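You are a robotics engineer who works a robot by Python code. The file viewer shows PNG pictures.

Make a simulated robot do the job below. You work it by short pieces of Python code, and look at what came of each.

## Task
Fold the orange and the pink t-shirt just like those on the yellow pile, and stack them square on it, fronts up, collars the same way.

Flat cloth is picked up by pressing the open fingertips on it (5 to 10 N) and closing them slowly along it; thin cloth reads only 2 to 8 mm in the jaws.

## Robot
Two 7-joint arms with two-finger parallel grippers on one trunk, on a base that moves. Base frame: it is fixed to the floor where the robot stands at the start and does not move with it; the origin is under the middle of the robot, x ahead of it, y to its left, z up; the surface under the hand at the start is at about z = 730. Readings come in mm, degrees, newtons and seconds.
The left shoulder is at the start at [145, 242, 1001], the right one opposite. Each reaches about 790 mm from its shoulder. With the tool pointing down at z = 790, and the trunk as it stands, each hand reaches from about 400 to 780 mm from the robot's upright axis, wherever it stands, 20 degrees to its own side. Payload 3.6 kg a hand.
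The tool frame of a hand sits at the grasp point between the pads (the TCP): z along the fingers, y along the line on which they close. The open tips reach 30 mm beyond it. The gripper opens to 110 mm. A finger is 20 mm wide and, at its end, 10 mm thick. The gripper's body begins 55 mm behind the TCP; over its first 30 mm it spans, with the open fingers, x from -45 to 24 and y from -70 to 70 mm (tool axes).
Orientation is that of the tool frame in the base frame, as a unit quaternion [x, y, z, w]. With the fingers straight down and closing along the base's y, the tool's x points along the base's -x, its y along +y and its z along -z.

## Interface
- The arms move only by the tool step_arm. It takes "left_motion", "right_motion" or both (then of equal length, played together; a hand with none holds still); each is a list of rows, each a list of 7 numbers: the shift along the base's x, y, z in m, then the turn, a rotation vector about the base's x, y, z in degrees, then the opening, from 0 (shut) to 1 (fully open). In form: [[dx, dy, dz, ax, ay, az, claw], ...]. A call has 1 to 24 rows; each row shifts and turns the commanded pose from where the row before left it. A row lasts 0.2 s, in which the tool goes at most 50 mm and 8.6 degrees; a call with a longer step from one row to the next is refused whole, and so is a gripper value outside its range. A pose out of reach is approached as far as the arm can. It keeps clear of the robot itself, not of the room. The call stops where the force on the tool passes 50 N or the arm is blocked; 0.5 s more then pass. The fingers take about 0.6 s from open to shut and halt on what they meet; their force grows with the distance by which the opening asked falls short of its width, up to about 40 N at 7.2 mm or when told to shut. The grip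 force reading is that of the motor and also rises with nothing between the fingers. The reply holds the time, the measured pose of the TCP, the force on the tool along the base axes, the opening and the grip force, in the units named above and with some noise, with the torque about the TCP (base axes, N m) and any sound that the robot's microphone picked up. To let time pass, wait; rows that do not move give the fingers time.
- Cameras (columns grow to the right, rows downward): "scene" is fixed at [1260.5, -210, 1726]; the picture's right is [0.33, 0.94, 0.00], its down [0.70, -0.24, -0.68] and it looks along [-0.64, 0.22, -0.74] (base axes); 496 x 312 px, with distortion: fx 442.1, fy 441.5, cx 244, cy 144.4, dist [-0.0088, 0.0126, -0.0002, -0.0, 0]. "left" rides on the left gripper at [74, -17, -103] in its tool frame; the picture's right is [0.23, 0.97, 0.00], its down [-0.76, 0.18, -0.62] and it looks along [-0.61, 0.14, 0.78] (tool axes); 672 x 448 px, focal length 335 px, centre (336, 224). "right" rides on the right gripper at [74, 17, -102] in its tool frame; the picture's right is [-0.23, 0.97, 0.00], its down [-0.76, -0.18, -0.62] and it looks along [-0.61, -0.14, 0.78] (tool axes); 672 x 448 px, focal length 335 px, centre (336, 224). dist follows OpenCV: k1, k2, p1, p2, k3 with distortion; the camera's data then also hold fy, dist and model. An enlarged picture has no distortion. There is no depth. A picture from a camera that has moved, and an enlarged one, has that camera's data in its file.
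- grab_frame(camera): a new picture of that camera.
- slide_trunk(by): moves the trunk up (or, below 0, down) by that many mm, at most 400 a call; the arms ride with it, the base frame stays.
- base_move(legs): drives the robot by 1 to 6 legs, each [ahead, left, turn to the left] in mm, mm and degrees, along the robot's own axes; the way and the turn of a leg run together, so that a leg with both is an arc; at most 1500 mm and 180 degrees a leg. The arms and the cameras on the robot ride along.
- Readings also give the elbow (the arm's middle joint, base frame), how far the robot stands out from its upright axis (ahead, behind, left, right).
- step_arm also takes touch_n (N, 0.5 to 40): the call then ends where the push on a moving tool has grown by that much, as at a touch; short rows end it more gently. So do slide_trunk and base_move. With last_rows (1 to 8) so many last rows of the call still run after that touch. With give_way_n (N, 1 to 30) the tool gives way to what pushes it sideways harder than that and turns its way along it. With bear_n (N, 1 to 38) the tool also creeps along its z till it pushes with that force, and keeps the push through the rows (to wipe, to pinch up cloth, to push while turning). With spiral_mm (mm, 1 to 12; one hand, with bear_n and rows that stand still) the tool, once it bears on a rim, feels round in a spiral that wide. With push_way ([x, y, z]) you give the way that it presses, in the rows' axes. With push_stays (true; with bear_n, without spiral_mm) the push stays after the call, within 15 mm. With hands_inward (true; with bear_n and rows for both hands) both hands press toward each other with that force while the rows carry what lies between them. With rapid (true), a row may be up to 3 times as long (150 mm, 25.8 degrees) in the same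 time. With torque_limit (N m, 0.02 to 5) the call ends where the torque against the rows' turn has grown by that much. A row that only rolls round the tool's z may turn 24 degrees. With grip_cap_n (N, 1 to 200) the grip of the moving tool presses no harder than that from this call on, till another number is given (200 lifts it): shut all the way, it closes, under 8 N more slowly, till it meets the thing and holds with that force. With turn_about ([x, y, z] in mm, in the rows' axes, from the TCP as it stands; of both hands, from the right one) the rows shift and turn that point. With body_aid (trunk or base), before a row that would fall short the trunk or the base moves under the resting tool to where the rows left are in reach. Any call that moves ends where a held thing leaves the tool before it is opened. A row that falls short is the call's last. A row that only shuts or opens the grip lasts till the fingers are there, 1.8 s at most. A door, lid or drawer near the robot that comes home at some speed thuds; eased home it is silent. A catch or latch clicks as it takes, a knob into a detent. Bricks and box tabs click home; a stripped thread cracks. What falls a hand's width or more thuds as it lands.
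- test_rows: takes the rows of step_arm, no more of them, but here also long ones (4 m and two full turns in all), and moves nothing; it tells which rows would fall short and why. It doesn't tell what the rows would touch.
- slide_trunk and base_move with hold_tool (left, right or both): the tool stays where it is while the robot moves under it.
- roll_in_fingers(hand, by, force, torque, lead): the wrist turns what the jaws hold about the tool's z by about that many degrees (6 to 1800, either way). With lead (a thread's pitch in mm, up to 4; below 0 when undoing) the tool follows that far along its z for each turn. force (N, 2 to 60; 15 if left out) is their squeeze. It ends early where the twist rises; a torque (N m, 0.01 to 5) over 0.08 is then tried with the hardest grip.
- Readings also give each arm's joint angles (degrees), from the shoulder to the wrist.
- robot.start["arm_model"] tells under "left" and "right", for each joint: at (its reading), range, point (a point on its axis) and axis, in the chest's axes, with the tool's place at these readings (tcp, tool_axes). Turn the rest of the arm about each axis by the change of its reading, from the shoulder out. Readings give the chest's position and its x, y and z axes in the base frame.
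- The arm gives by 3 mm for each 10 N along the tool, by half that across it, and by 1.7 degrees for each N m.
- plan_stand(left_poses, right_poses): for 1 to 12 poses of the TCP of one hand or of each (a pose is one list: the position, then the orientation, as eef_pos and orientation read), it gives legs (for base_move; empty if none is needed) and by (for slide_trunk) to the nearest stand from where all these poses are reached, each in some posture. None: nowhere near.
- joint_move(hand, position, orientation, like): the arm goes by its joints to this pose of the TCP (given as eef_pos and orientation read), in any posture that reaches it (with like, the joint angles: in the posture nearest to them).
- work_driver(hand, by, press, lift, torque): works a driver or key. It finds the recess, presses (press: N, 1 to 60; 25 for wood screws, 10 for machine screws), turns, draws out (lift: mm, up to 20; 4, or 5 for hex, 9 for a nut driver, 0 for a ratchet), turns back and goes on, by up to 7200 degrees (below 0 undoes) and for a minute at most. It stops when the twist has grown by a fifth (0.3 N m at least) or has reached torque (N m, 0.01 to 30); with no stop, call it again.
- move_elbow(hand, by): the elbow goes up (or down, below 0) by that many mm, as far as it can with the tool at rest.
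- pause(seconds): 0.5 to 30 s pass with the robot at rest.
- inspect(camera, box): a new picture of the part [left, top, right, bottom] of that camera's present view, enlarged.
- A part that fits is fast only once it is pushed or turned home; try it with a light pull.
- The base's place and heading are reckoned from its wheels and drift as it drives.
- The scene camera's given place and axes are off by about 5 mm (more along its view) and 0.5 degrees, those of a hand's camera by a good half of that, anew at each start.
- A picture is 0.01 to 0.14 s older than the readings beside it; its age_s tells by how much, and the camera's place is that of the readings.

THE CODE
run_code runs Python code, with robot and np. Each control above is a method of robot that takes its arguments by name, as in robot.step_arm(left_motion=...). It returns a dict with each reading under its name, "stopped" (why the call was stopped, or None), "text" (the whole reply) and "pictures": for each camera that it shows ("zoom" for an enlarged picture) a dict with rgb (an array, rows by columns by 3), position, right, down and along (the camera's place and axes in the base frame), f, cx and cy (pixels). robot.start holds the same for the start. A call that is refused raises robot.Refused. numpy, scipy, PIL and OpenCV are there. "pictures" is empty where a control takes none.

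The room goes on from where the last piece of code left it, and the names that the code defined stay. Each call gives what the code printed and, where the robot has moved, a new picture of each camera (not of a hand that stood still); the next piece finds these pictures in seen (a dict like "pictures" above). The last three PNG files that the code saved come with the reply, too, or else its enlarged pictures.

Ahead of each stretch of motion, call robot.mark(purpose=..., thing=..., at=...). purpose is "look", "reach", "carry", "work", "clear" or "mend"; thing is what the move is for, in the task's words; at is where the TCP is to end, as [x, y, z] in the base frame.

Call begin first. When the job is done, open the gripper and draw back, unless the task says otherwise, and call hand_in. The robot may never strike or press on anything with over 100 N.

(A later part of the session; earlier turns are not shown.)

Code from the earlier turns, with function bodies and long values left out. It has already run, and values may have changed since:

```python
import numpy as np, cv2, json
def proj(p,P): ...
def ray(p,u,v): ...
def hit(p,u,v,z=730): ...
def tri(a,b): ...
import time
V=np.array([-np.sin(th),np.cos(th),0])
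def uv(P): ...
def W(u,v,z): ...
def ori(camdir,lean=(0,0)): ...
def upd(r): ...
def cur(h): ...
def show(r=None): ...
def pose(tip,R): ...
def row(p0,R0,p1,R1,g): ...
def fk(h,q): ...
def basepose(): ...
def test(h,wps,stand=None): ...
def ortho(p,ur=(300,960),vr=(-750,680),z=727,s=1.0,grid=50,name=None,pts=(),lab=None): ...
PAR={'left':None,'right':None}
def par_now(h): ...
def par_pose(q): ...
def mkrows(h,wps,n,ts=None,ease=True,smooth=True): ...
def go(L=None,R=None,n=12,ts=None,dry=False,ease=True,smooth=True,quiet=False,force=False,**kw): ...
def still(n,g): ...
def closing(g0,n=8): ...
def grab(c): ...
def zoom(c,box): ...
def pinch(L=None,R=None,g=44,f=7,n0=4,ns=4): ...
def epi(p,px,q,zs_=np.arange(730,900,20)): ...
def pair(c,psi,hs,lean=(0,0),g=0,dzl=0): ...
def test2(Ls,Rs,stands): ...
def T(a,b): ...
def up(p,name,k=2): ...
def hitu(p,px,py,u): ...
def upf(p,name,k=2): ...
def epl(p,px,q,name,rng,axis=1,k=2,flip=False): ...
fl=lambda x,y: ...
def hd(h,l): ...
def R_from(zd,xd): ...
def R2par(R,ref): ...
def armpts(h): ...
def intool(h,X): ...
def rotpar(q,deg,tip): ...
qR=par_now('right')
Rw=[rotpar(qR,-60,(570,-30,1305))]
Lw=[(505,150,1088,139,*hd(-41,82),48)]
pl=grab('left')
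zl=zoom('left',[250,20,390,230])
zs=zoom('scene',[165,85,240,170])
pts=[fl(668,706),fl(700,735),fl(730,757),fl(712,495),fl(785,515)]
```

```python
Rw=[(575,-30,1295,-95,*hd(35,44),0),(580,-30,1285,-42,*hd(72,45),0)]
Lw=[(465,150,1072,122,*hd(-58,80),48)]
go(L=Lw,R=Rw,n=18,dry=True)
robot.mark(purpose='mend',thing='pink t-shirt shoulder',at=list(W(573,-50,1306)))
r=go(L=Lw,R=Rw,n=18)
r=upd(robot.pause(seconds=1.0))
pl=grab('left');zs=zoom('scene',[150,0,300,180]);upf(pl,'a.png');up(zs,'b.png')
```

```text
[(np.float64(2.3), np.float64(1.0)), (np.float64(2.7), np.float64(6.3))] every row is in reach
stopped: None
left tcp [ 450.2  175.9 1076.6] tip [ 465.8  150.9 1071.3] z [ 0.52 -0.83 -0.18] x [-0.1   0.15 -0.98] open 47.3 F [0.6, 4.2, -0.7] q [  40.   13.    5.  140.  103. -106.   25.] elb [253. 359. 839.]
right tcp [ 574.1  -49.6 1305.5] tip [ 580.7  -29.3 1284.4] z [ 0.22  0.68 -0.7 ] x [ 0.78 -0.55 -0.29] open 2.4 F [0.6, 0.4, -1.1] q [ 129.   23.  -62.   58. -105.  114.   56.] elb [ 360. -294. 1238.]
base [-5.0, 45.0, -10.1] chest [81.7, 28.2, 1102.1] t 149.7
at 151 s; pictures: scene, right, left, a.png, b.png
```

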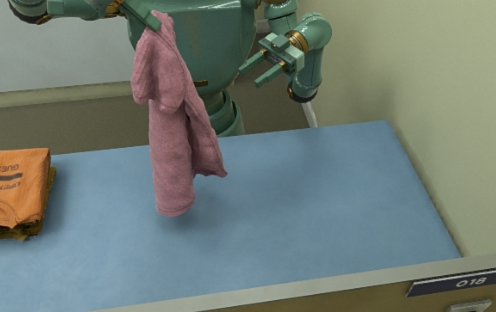

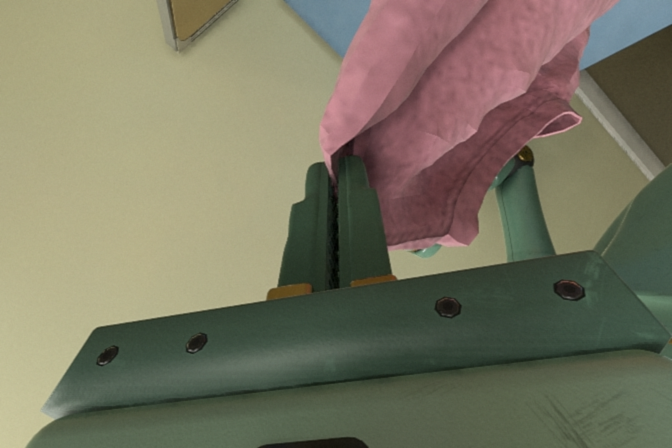

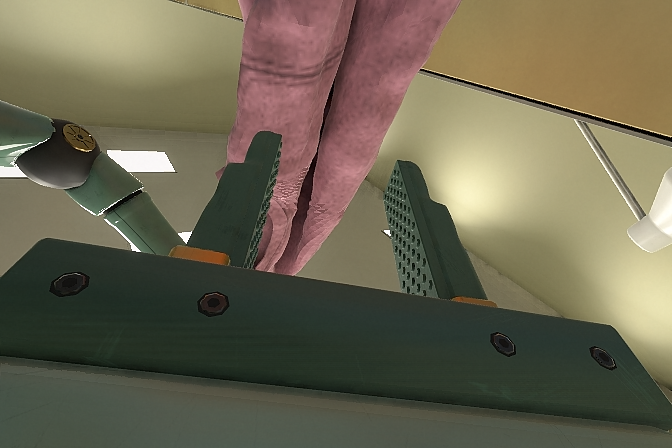

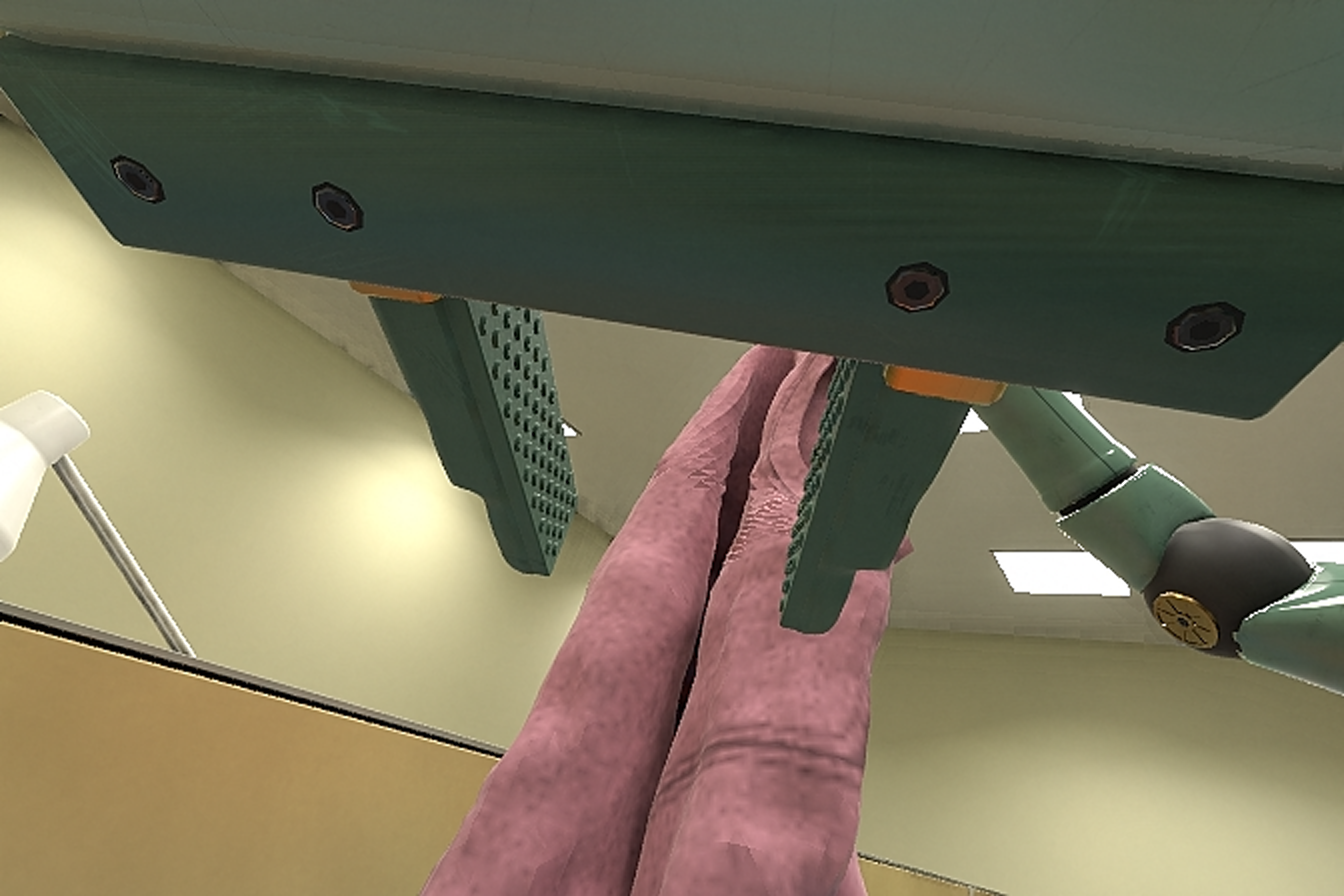

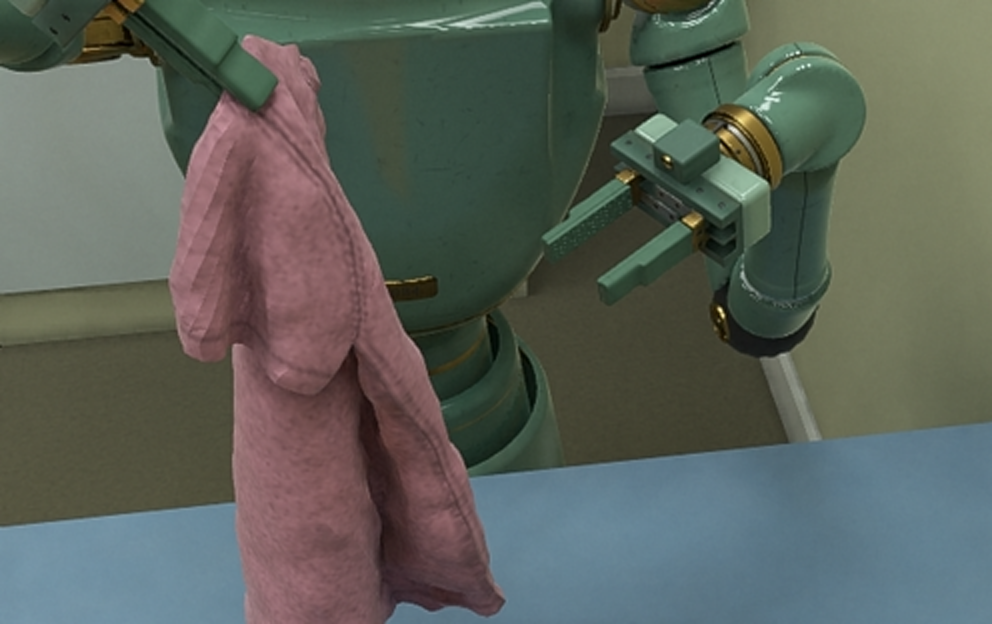

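```python
pl=grab('left');pr=grab('right')
zl=zoom('left',[200,20,380,200]);upf(zl,'a.png')
zr=zoom('right',[460,0,640,180]);up(zr,'b.png')
print('collar tip',T((pl,*fl(913,548)),(pr,582,121)))
pts=[fl(865,770),fl(740,740),fl(665,785),fl(885,600),fl(913,548)]
epl(pl,pts,pr,'c.png',range(-60,120,10))
for p_ in pts:
    d=ray(pl,*p_);o=pl['position'];print([uv(o+d*(t-o@V)/(d@V)).round().tolist() for t in (0,20,40,60)])
print(uv(pl['position']),uv(pr['position']))
```

```text
collar tip (array([ 475.,  -30., 1150.]), np.float64(3.2))
[[474.0, 0.0, 1050.0], [467.0, 20.0, 1048.0], [459.0, 40.0, 1046.0], [451.0, 60.0, 1044.0]]
[[528.0, 0.0, 1053.0], [516.0, 20.0, 1050.0], [505.0, 40.0, 1048.0], [493.0, 60.0, 1046.0]]
[[561.0, -0.0, 1030.0], [546.0, 20.0, 1029.0], [532.0, 40.0, 1029.0], [518.0, 60.0, 1028.0]]
[[472.0, -0.0, 1115.0], [465.0, 20.0, 1108.0], [457.0, 40.0, 1101.0], [450.0, 60.0, 1094.0]]
[[462.0, -0.0, 1138.0], [455.0, 20.0, 1129.0], [449.0, 40.0, 1120.0], [442.0, 60.0, 1111.0]]
[ 374.27863942  262.45439618 1022.2       ] [ 598.19569101 -166.93760888 1345.3       ]
at 152 s; pictures: a.png, b.png, c.png
```

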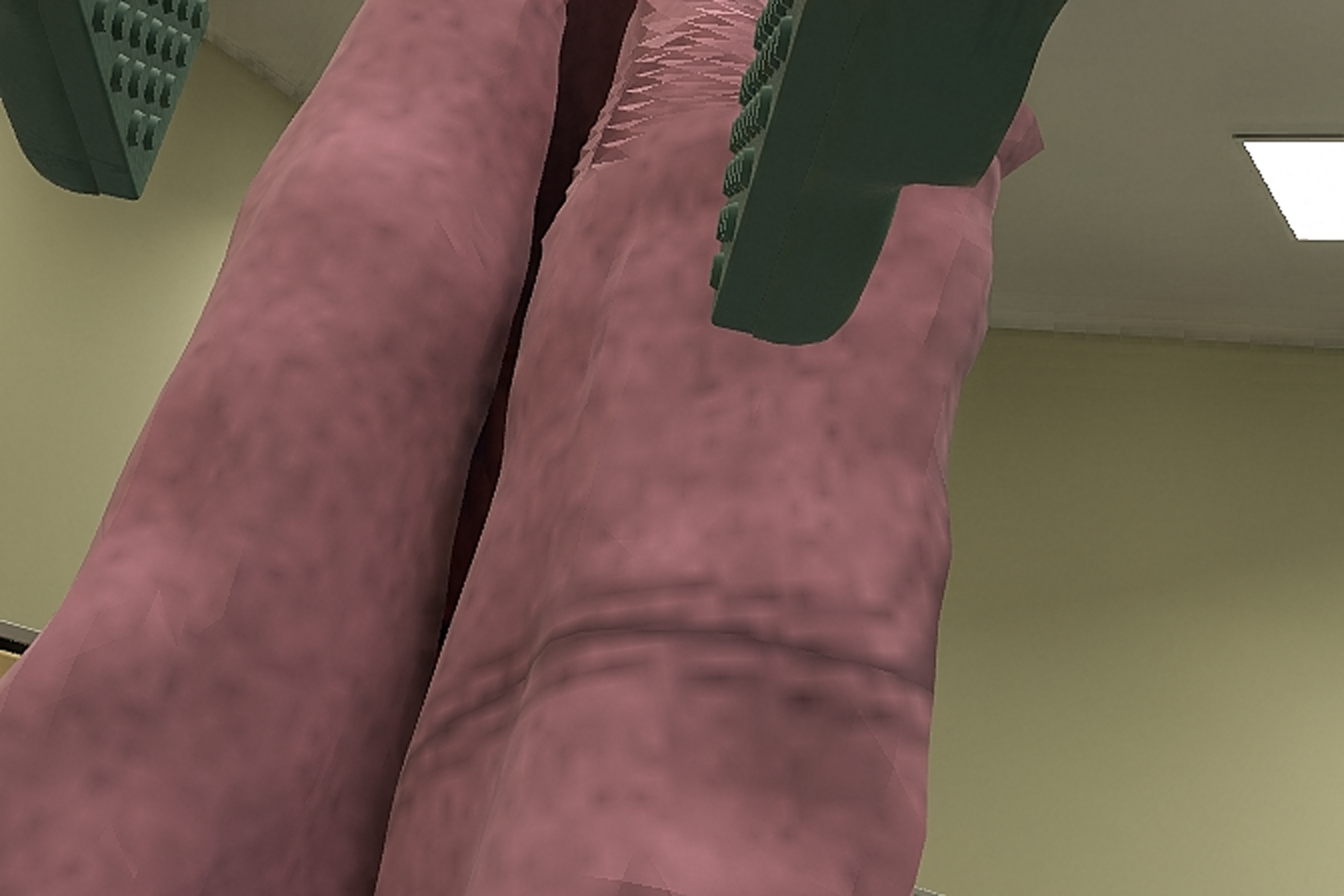

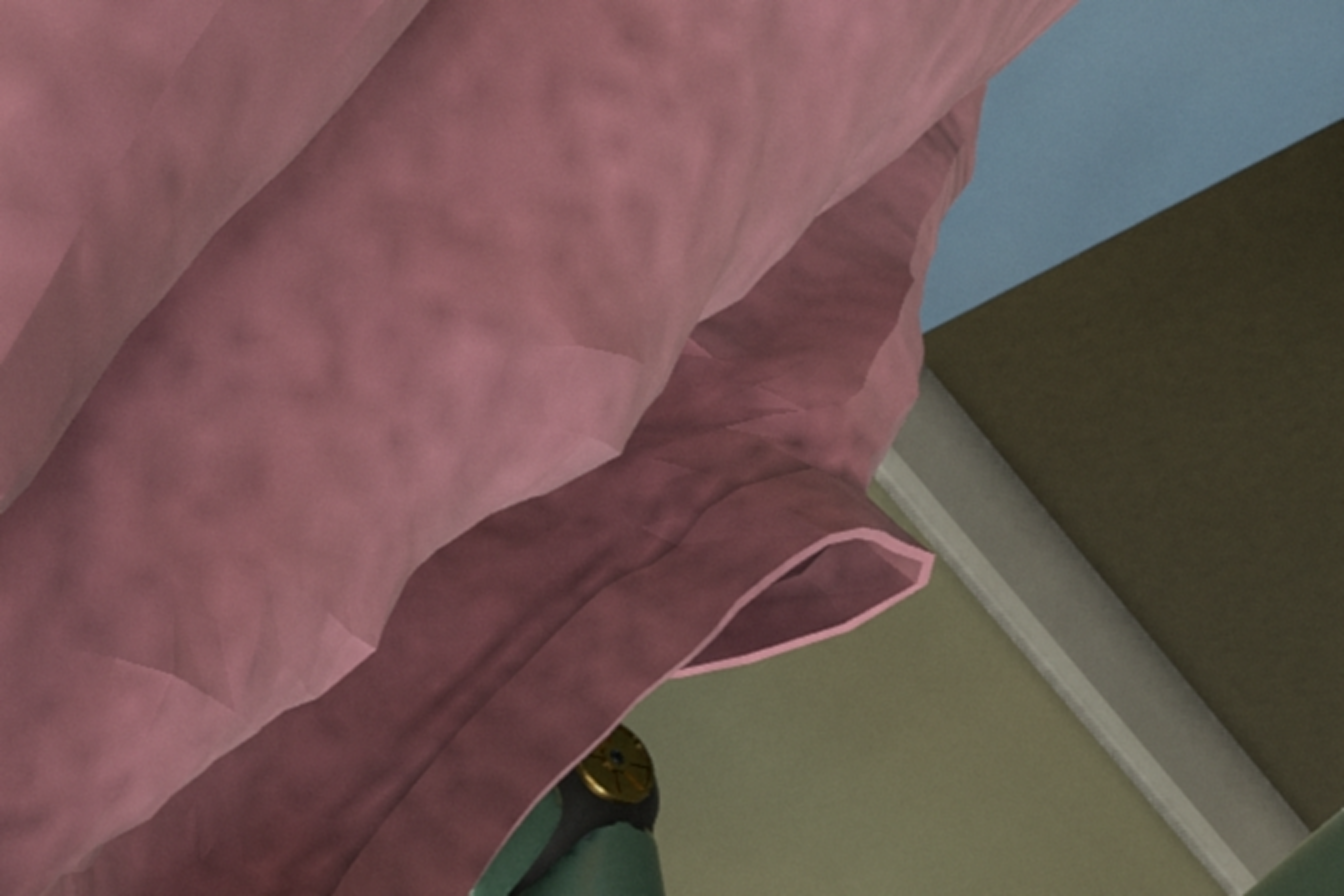

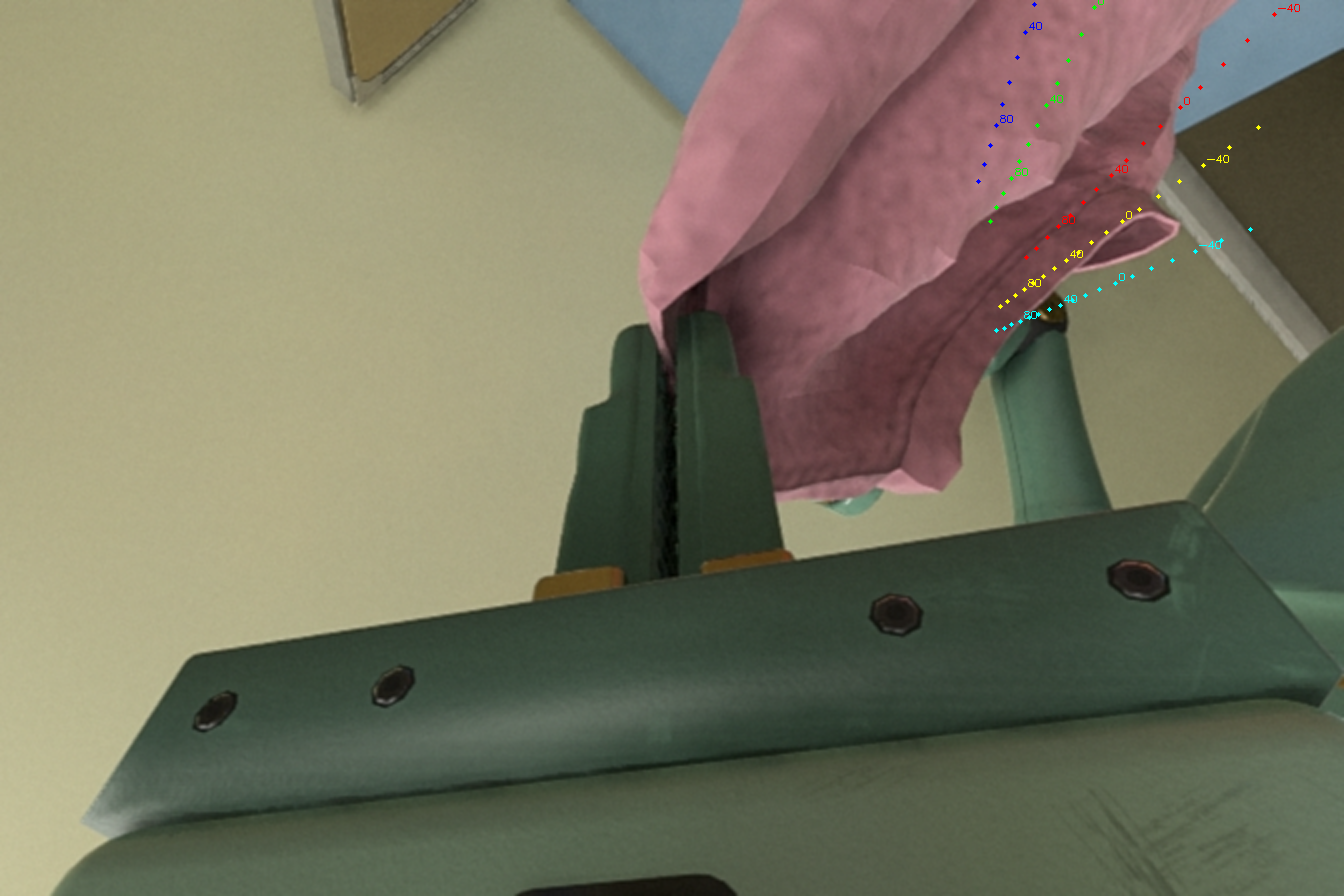

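```python
qR=par_now('right')
Rw=[rotpar(qR,-35,(635,-5,1285))]
Lw=[(495,135,1082,138,*hd(-42,72),48)]
go(L=Lw,R=Rw,n=12,dry=True)
robot.mark(purpose='reach',thing='pink t-shirt shoulder',at=list(W(560,75,1060)))
r=go(L=Lw,R=Rw,n=12)
r=upd(robot.pause(seconds=1.0))
pl=grab('left');pr=grab('right');zs=zoom('scene',[150,0,300,180]);upf(pl,'a.png');up(zs,'b.png')
```

```text
[(np.float64(3.4), np.float64(1.7)), (np.float64(5.3), np.float64(3.4))] every row is in reach
stopped: None
left tcp [ 473.1  154.1 1091.4] tip [ 494.3  134.9 1082.3] z [ 0.71 -0.64 -0.3 ] x [-0.22  0.21 -0.95] open 47.3 F [1.0, 2.4, -0.4] q [  51.   14.   -9.  142.   85. -116.   50.] elb [299. 356. 874.]
right tcp [ 617.2  -18.  1305.8] tip [ 634.3   -5.3 1284.7] z [ 0.57  0.42 -0.7 ] x [ 0.32 -0.9  -0.29] open 2.4 F [0.3, 0.0, -1.2] q [ 132.   17.  -67.   62. -123.  103.   96.] elb [ 360. -264. 1253.]
base [-5.0, 45.0, -10.1] chest [81.8, 28.1, 1102.1] t 155.3
at 156 s; pictures: scene, right, left, a.png, b.png
```

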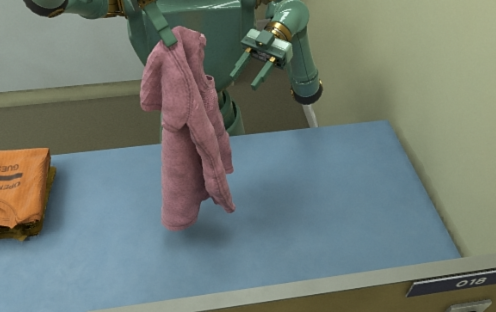

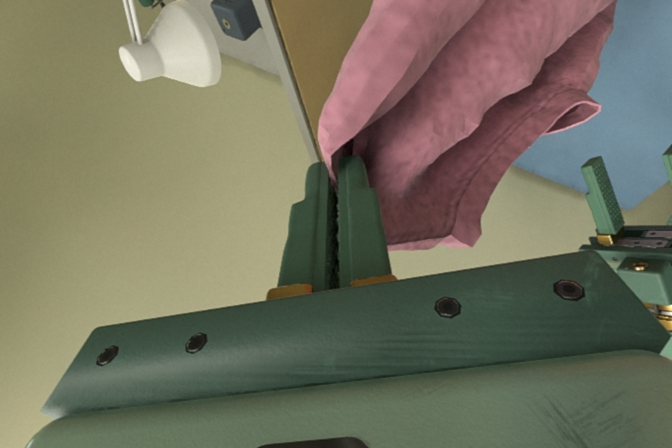

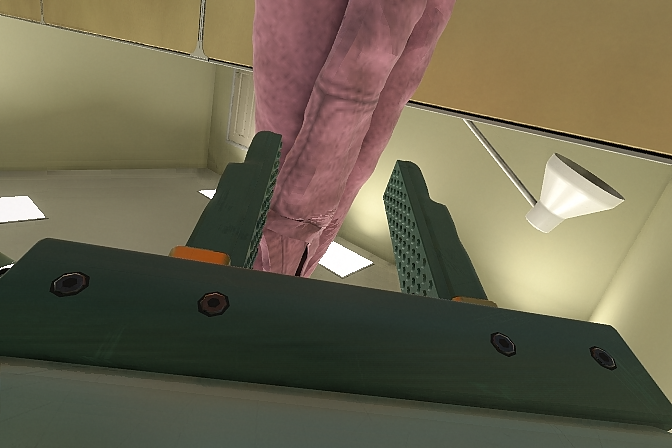

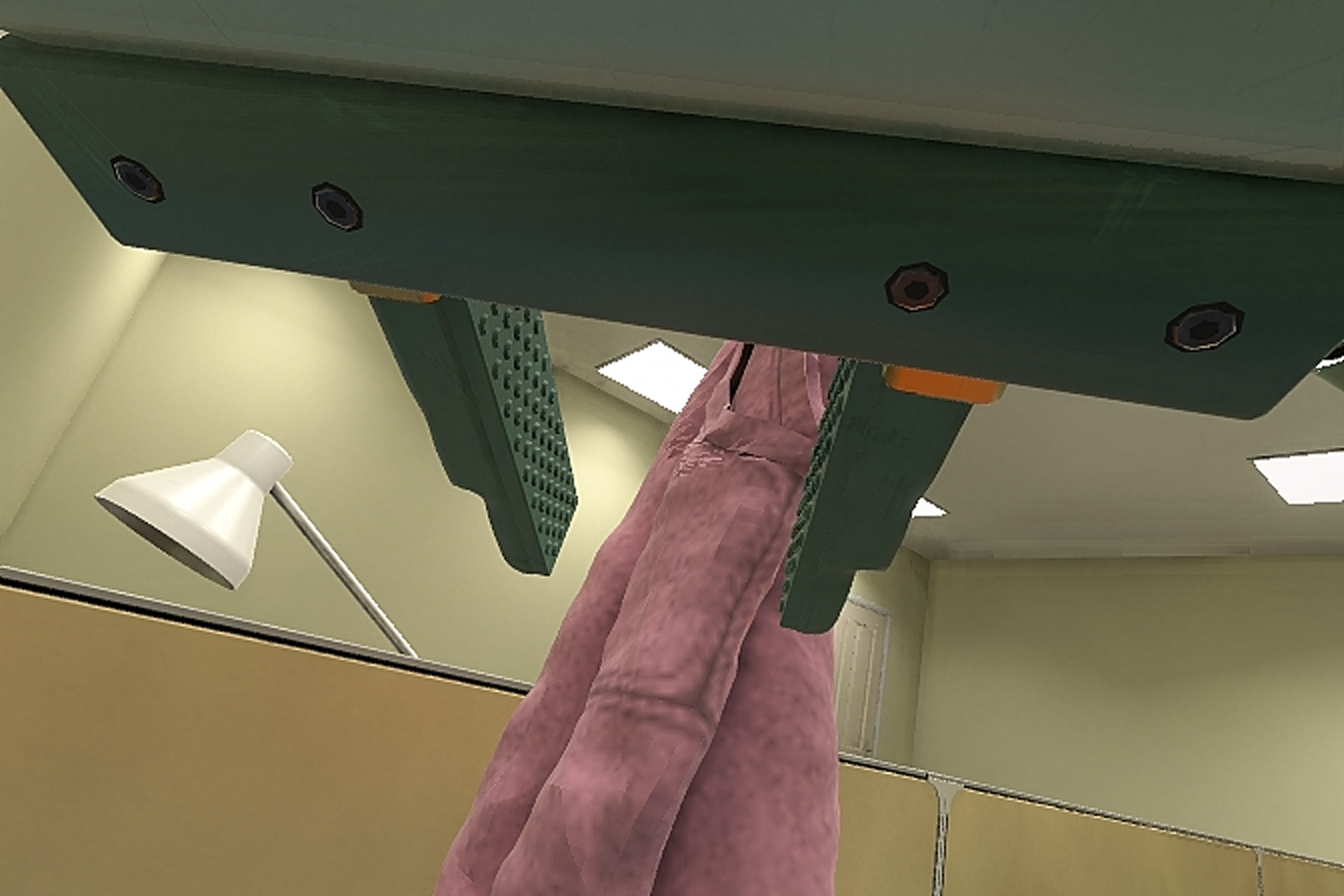

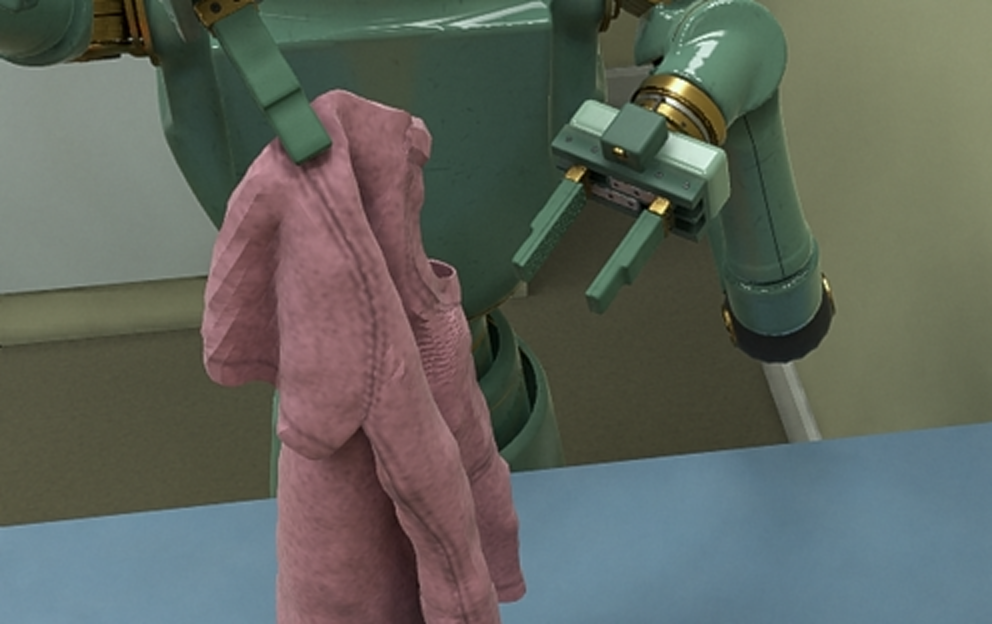

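```python
pl=grab('left');pr=grab('right');zs=zoom('scene',[185,60,260,160])
zr=zoom('right',[520,0,650,140]);up(zr,'b.png');up(zs,'c.png')
pts=[fl(705,712),fl(650,697),fl(595,695),fl(790,440)]
epl(pl,pts,zr,'a.png',range(-20,120,10))
epl(pl,pts,zs,'c.png',range(-20,120,10))
for p_ in pts:
    d=ray(pl,*p_);o=pl['position'];print([(uv(o+d*(t-o@V)/(d@V)).round().tolist(),intool('left',uv(o+d*(t-o@V)/(d@V))).tolist()) for t in (40,60)])
```

```text
[([581.0, 40.0, 1050.0], [-9.0, -12.0, 162.0]), ([558.0, 60.0, 1051.0], [1.0, -13.0, 133.0])]
[([618.0, 40.0, 1051.0], [-17.0, 13.0, 188.0]), ([591.0, 60.0, 1051.0], [-7.0, 9.0, 156.0])]
[([661.0, 40.0, 1046.0], [-22.0, 42.0, 220.0]), ([630.0, 60.0, 1047.0], [-12.0, 35.0, 184.0])]
[([561.0, 40.0, 1162.0], [-110.0, -26.0, 114.0]), ([540.0, 60.0, 1149.0], [-90.0, -25.0, 90.0])]
at 159 s; pictures: b.png, a.png, c.png
```

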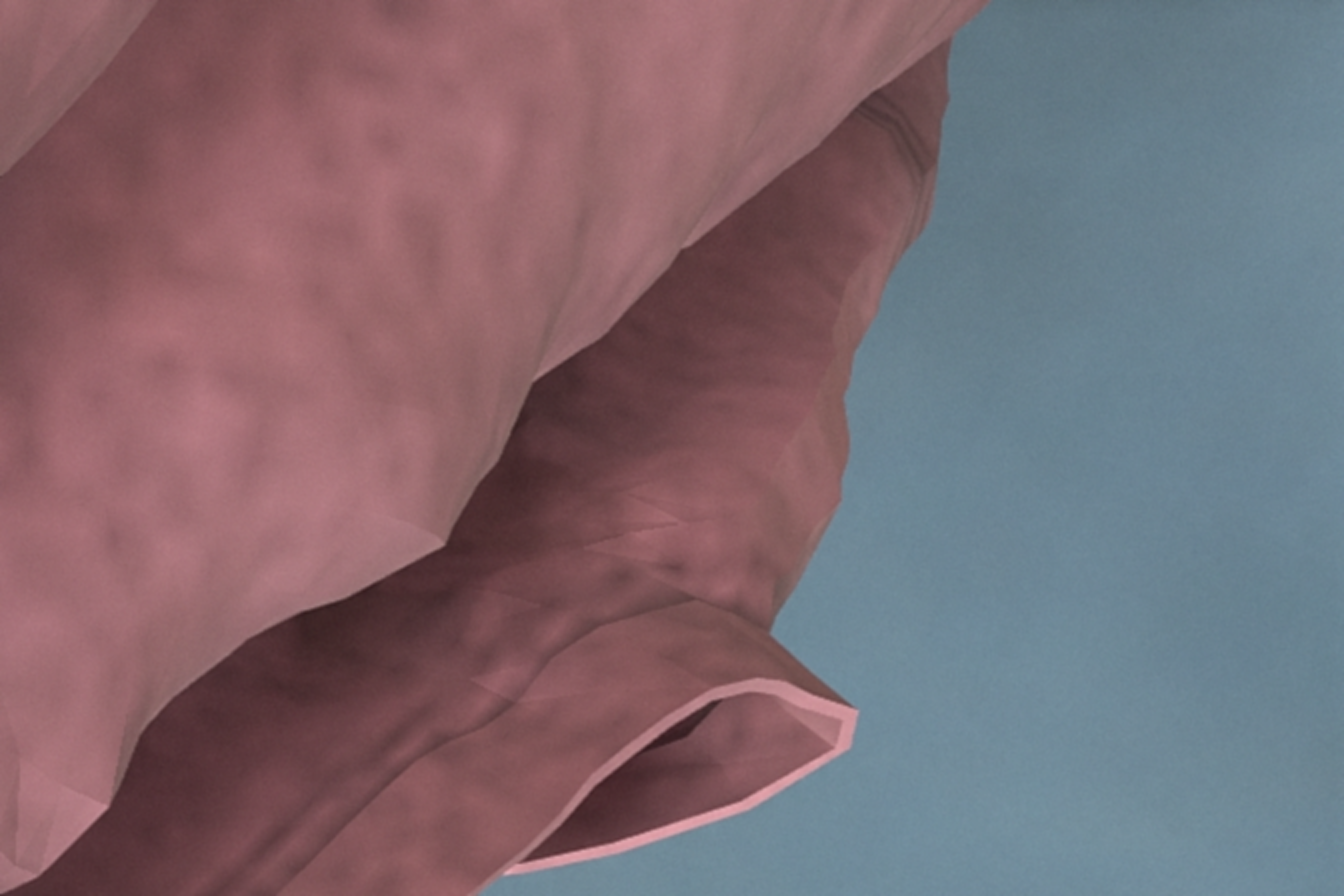

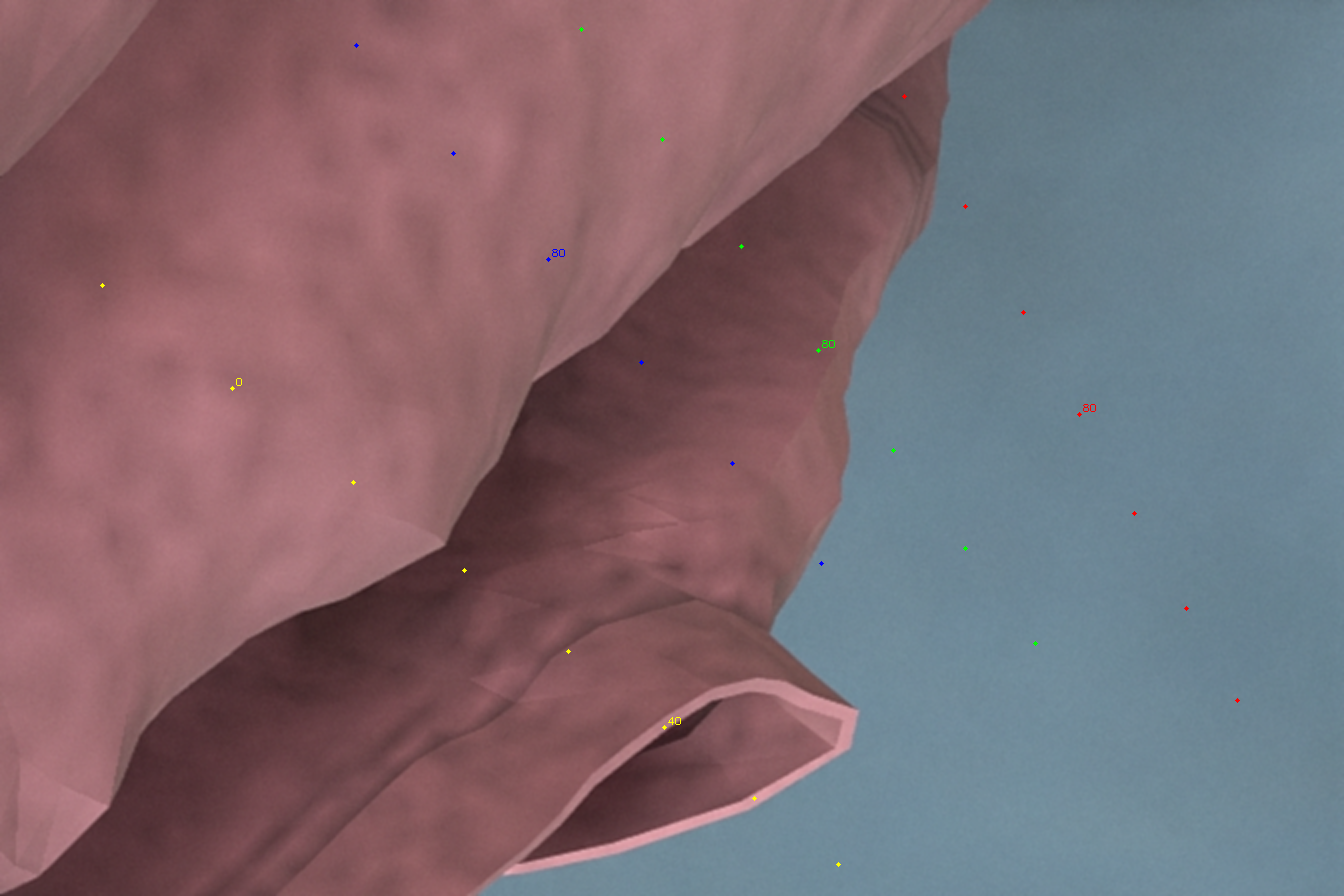

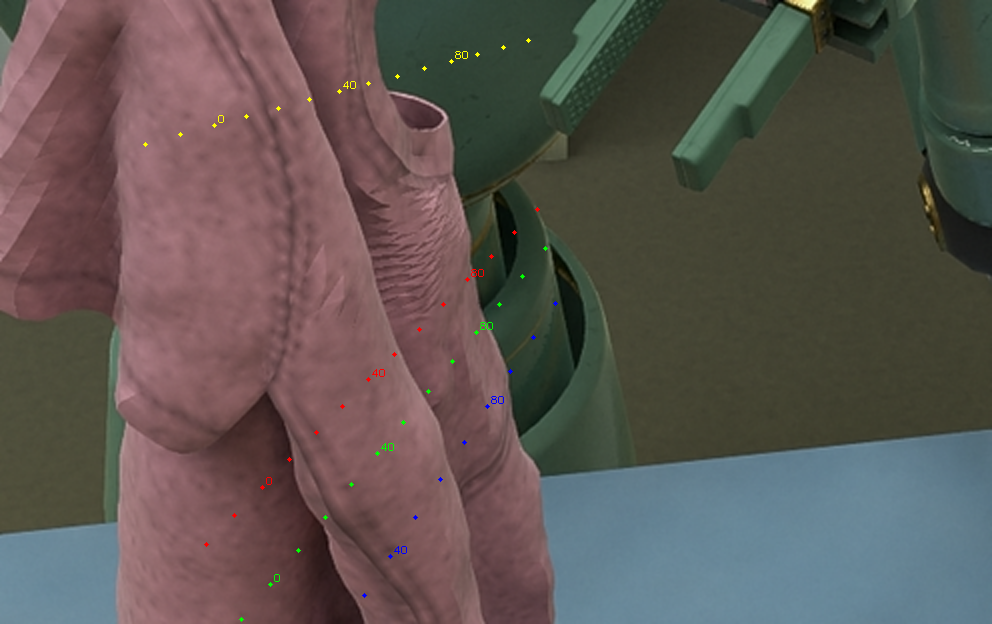

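```python
for i in range(4):
    p_=grab('left');im=p_['rgb'].astype(int);rowv=im[95];m=(rowv[:,0]-rowv[:,1]>35)&(rowv[:,2]>rowv[:,1]-8);xs=np.where(m)[0];print(xs.min(),xs.max());time.sleep(0.3)
zl=zoom('left',[250,40,420,230]);zr=zoom('right',[520,0,650,140]);zs=zoom('scene',[185,60,260,160])
upf(zl,'a.png');up(zr,'b.png');up(zs,'c.png')
```

```text
256 409
256 409
256 409
256 409
at 159 s; pictures: a.png, b.png, c.png
```

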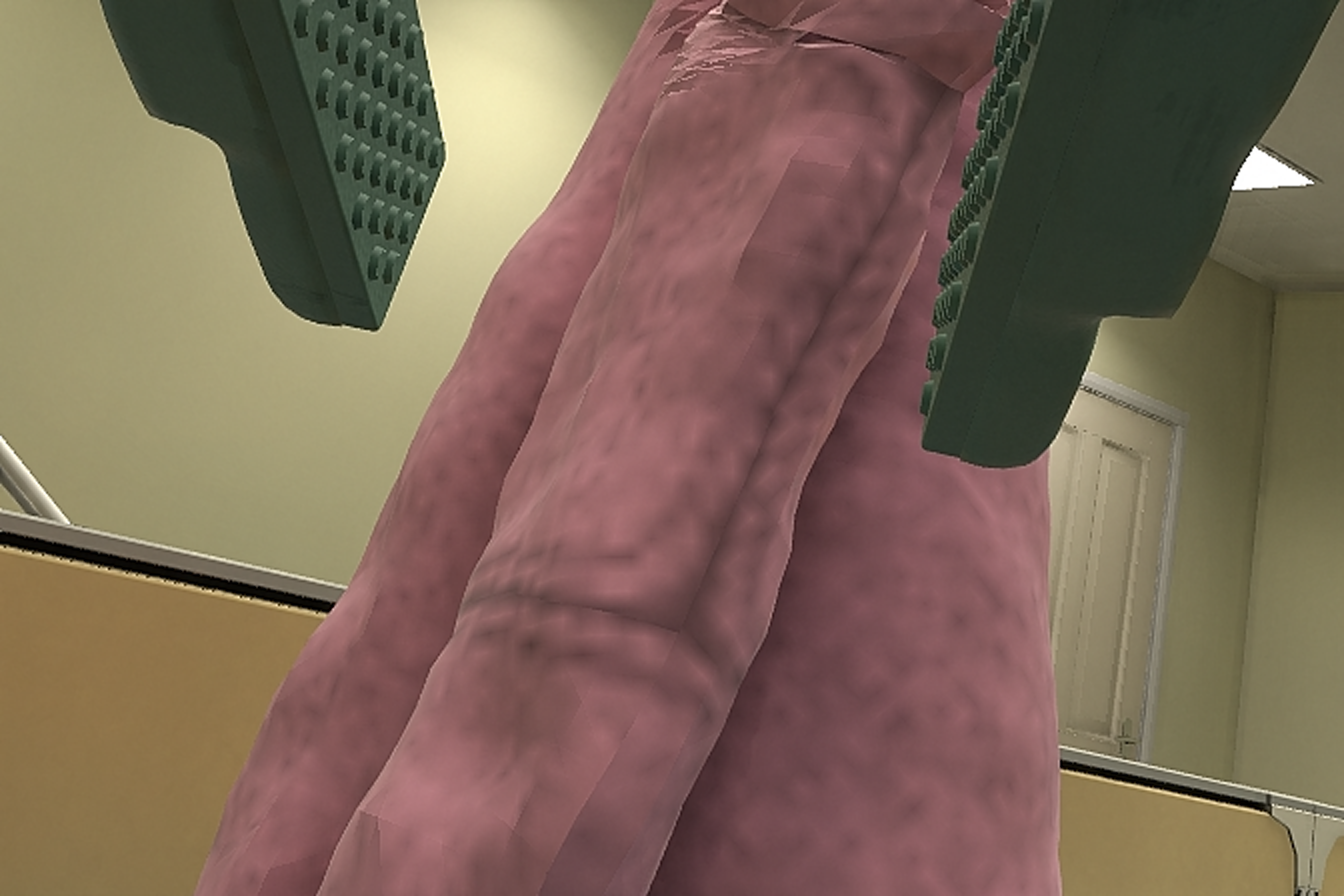

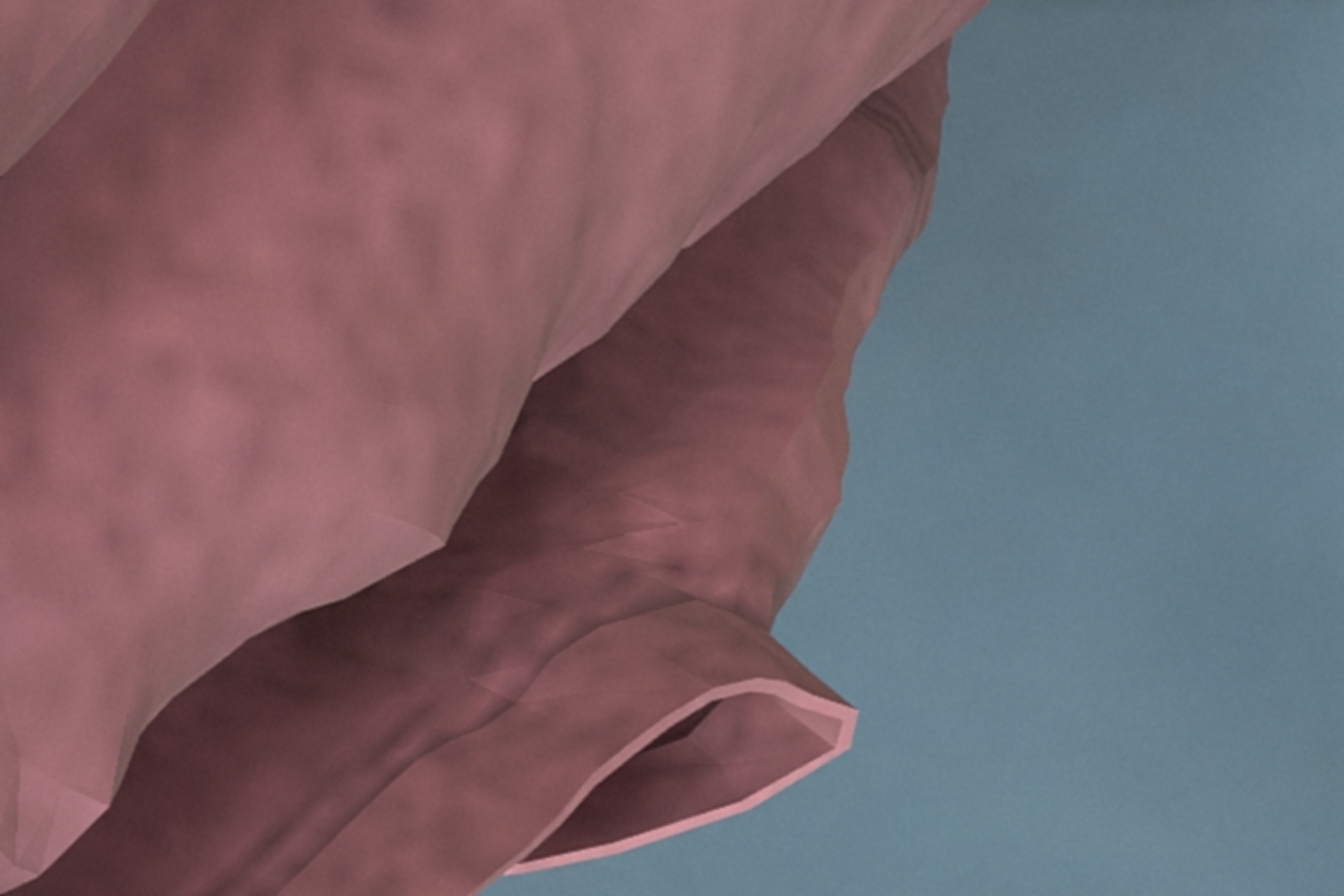

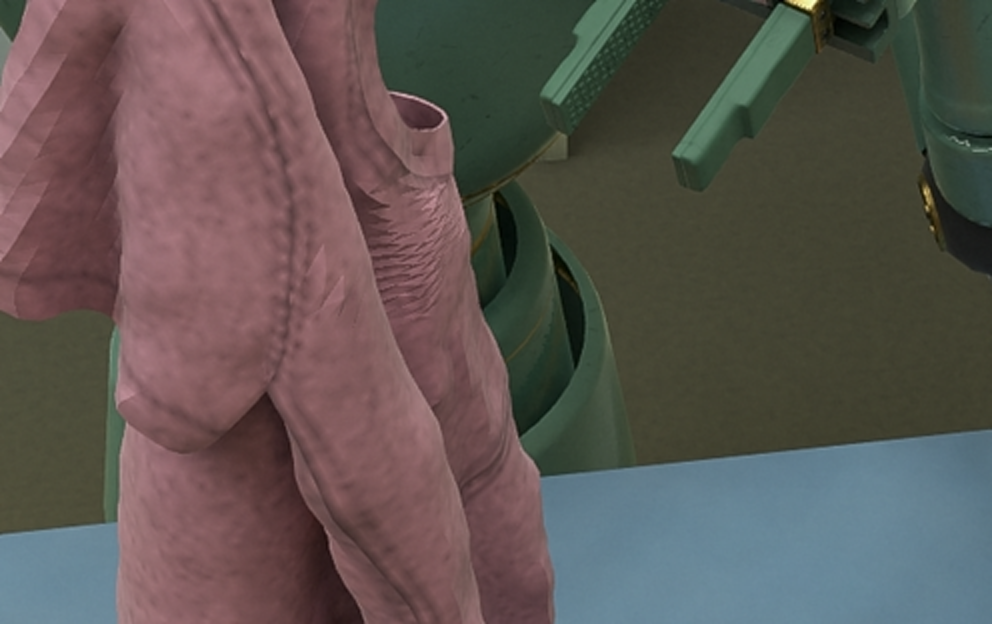

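```python
XA,e=T((zl,*fl(680,632)),(zr,934/2,178/2));print(XA,e,intool('left',XA))
X2,e=T((zl,*fl(468,600)),(zs,510/2,440/2));print(X2,e,intool('left',X2))
X3,e=T((zl,*fl(955,92)),(zr,772/2,632/2));print(X3,e,intool('left',X3))
X4,e=T((zl,*fl(745,672)),(zr,900/2,135/2));print(X4,e,intool('left',X4))
```

```text
[ 565.   63. 1049.] 4.0 [  1.  -6. 136.]
[ 609.   82. 1046.] 5.1 [ -2.  38. 156.]
[ 556.   39. 1146.] 0.7 [-94. -29. 116.]
[ 567.   54. 1048.] 1.8 [ -0. -11. 143.]
at 159 s; pictures: none, as the robot has not moved
```

```python
oA=(154,*hd(-26,76));zA=uv(ori(oA[0],oA[1:]).as_matrix()[:,2]);tA=np.array([586,57,1052.])
robot.mark(purpose='reach',thing='pink t-shirt shoulder',at=list(W(*(tA-30*zA))))
r=go(L=[(*(tA-55*zA),*oA,52),(*tA,*oA,52)],n=11,ts=[.5,1])
upf(grab('left'),'a.png')
r=upd(robot.step_arm(left_motion=closing(52,5)));PAR['left'][6]=0;show(r)
upf(grab('left'),'b.png')
```

```text
stopped: None
left tcp [ 560.3   70.1 1059.4] tip [ 586.4   57.2 1052. ] z [ 0.87 -0.43 -0.25] x [-0.22  0.11 -0.97] open 50.0 F [1.8, 2.2, 0.0] q [ 51.   2. -30. 125.  37. -96.  46.] elb [303. 285. 867.]
right tcp [ 617.1  -17.7 1305.9] tip [ 634.3   -5.  1284.8] z [ 0.57  0.42 -0.7 ] x [ 0.32 -0.9  -0.29] open 2.4 F [0.2, 0.1, -1.1] q [ 132.   17.  -67.   62. -123.  103.   96.] elb [ 360. -264. 1253.]
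base [-5.0, 45.0, -10.1] chest [81.9, 28.1, 1101.9] t 161.1
stopped: None
left tcp [ 560.    69.6 1058.7] tip [ 586.2   56.9 1051.4] z [ 0.87 -0.42 -0.24] x [-0.22  0.1  -0.97] open 2.7 F [1.6, 1.8, -0.1] q [ 51.   2. -31. 125.  36. -96.  47.] elb [302. 284. 866.]
right tcp [ 617.1  -17.7 1305.9] tip [ 634.3   -5.  1284.8] z [ 0.57  0.42 -0.7 ] x [ 0.32 -0.9  -0.29] open 2.4 F [0.3, 0.0, -0.9] q [ 132.   17.  -67.   62. -123.  103.   96.] elb [ 360. -264. 1253.]
base [-5.0, 45.0, -10.1] chest [81.9, 28.1, 1101.9] t 168.5
at 169 s; pictures: scene, left, a.png, b.png
```

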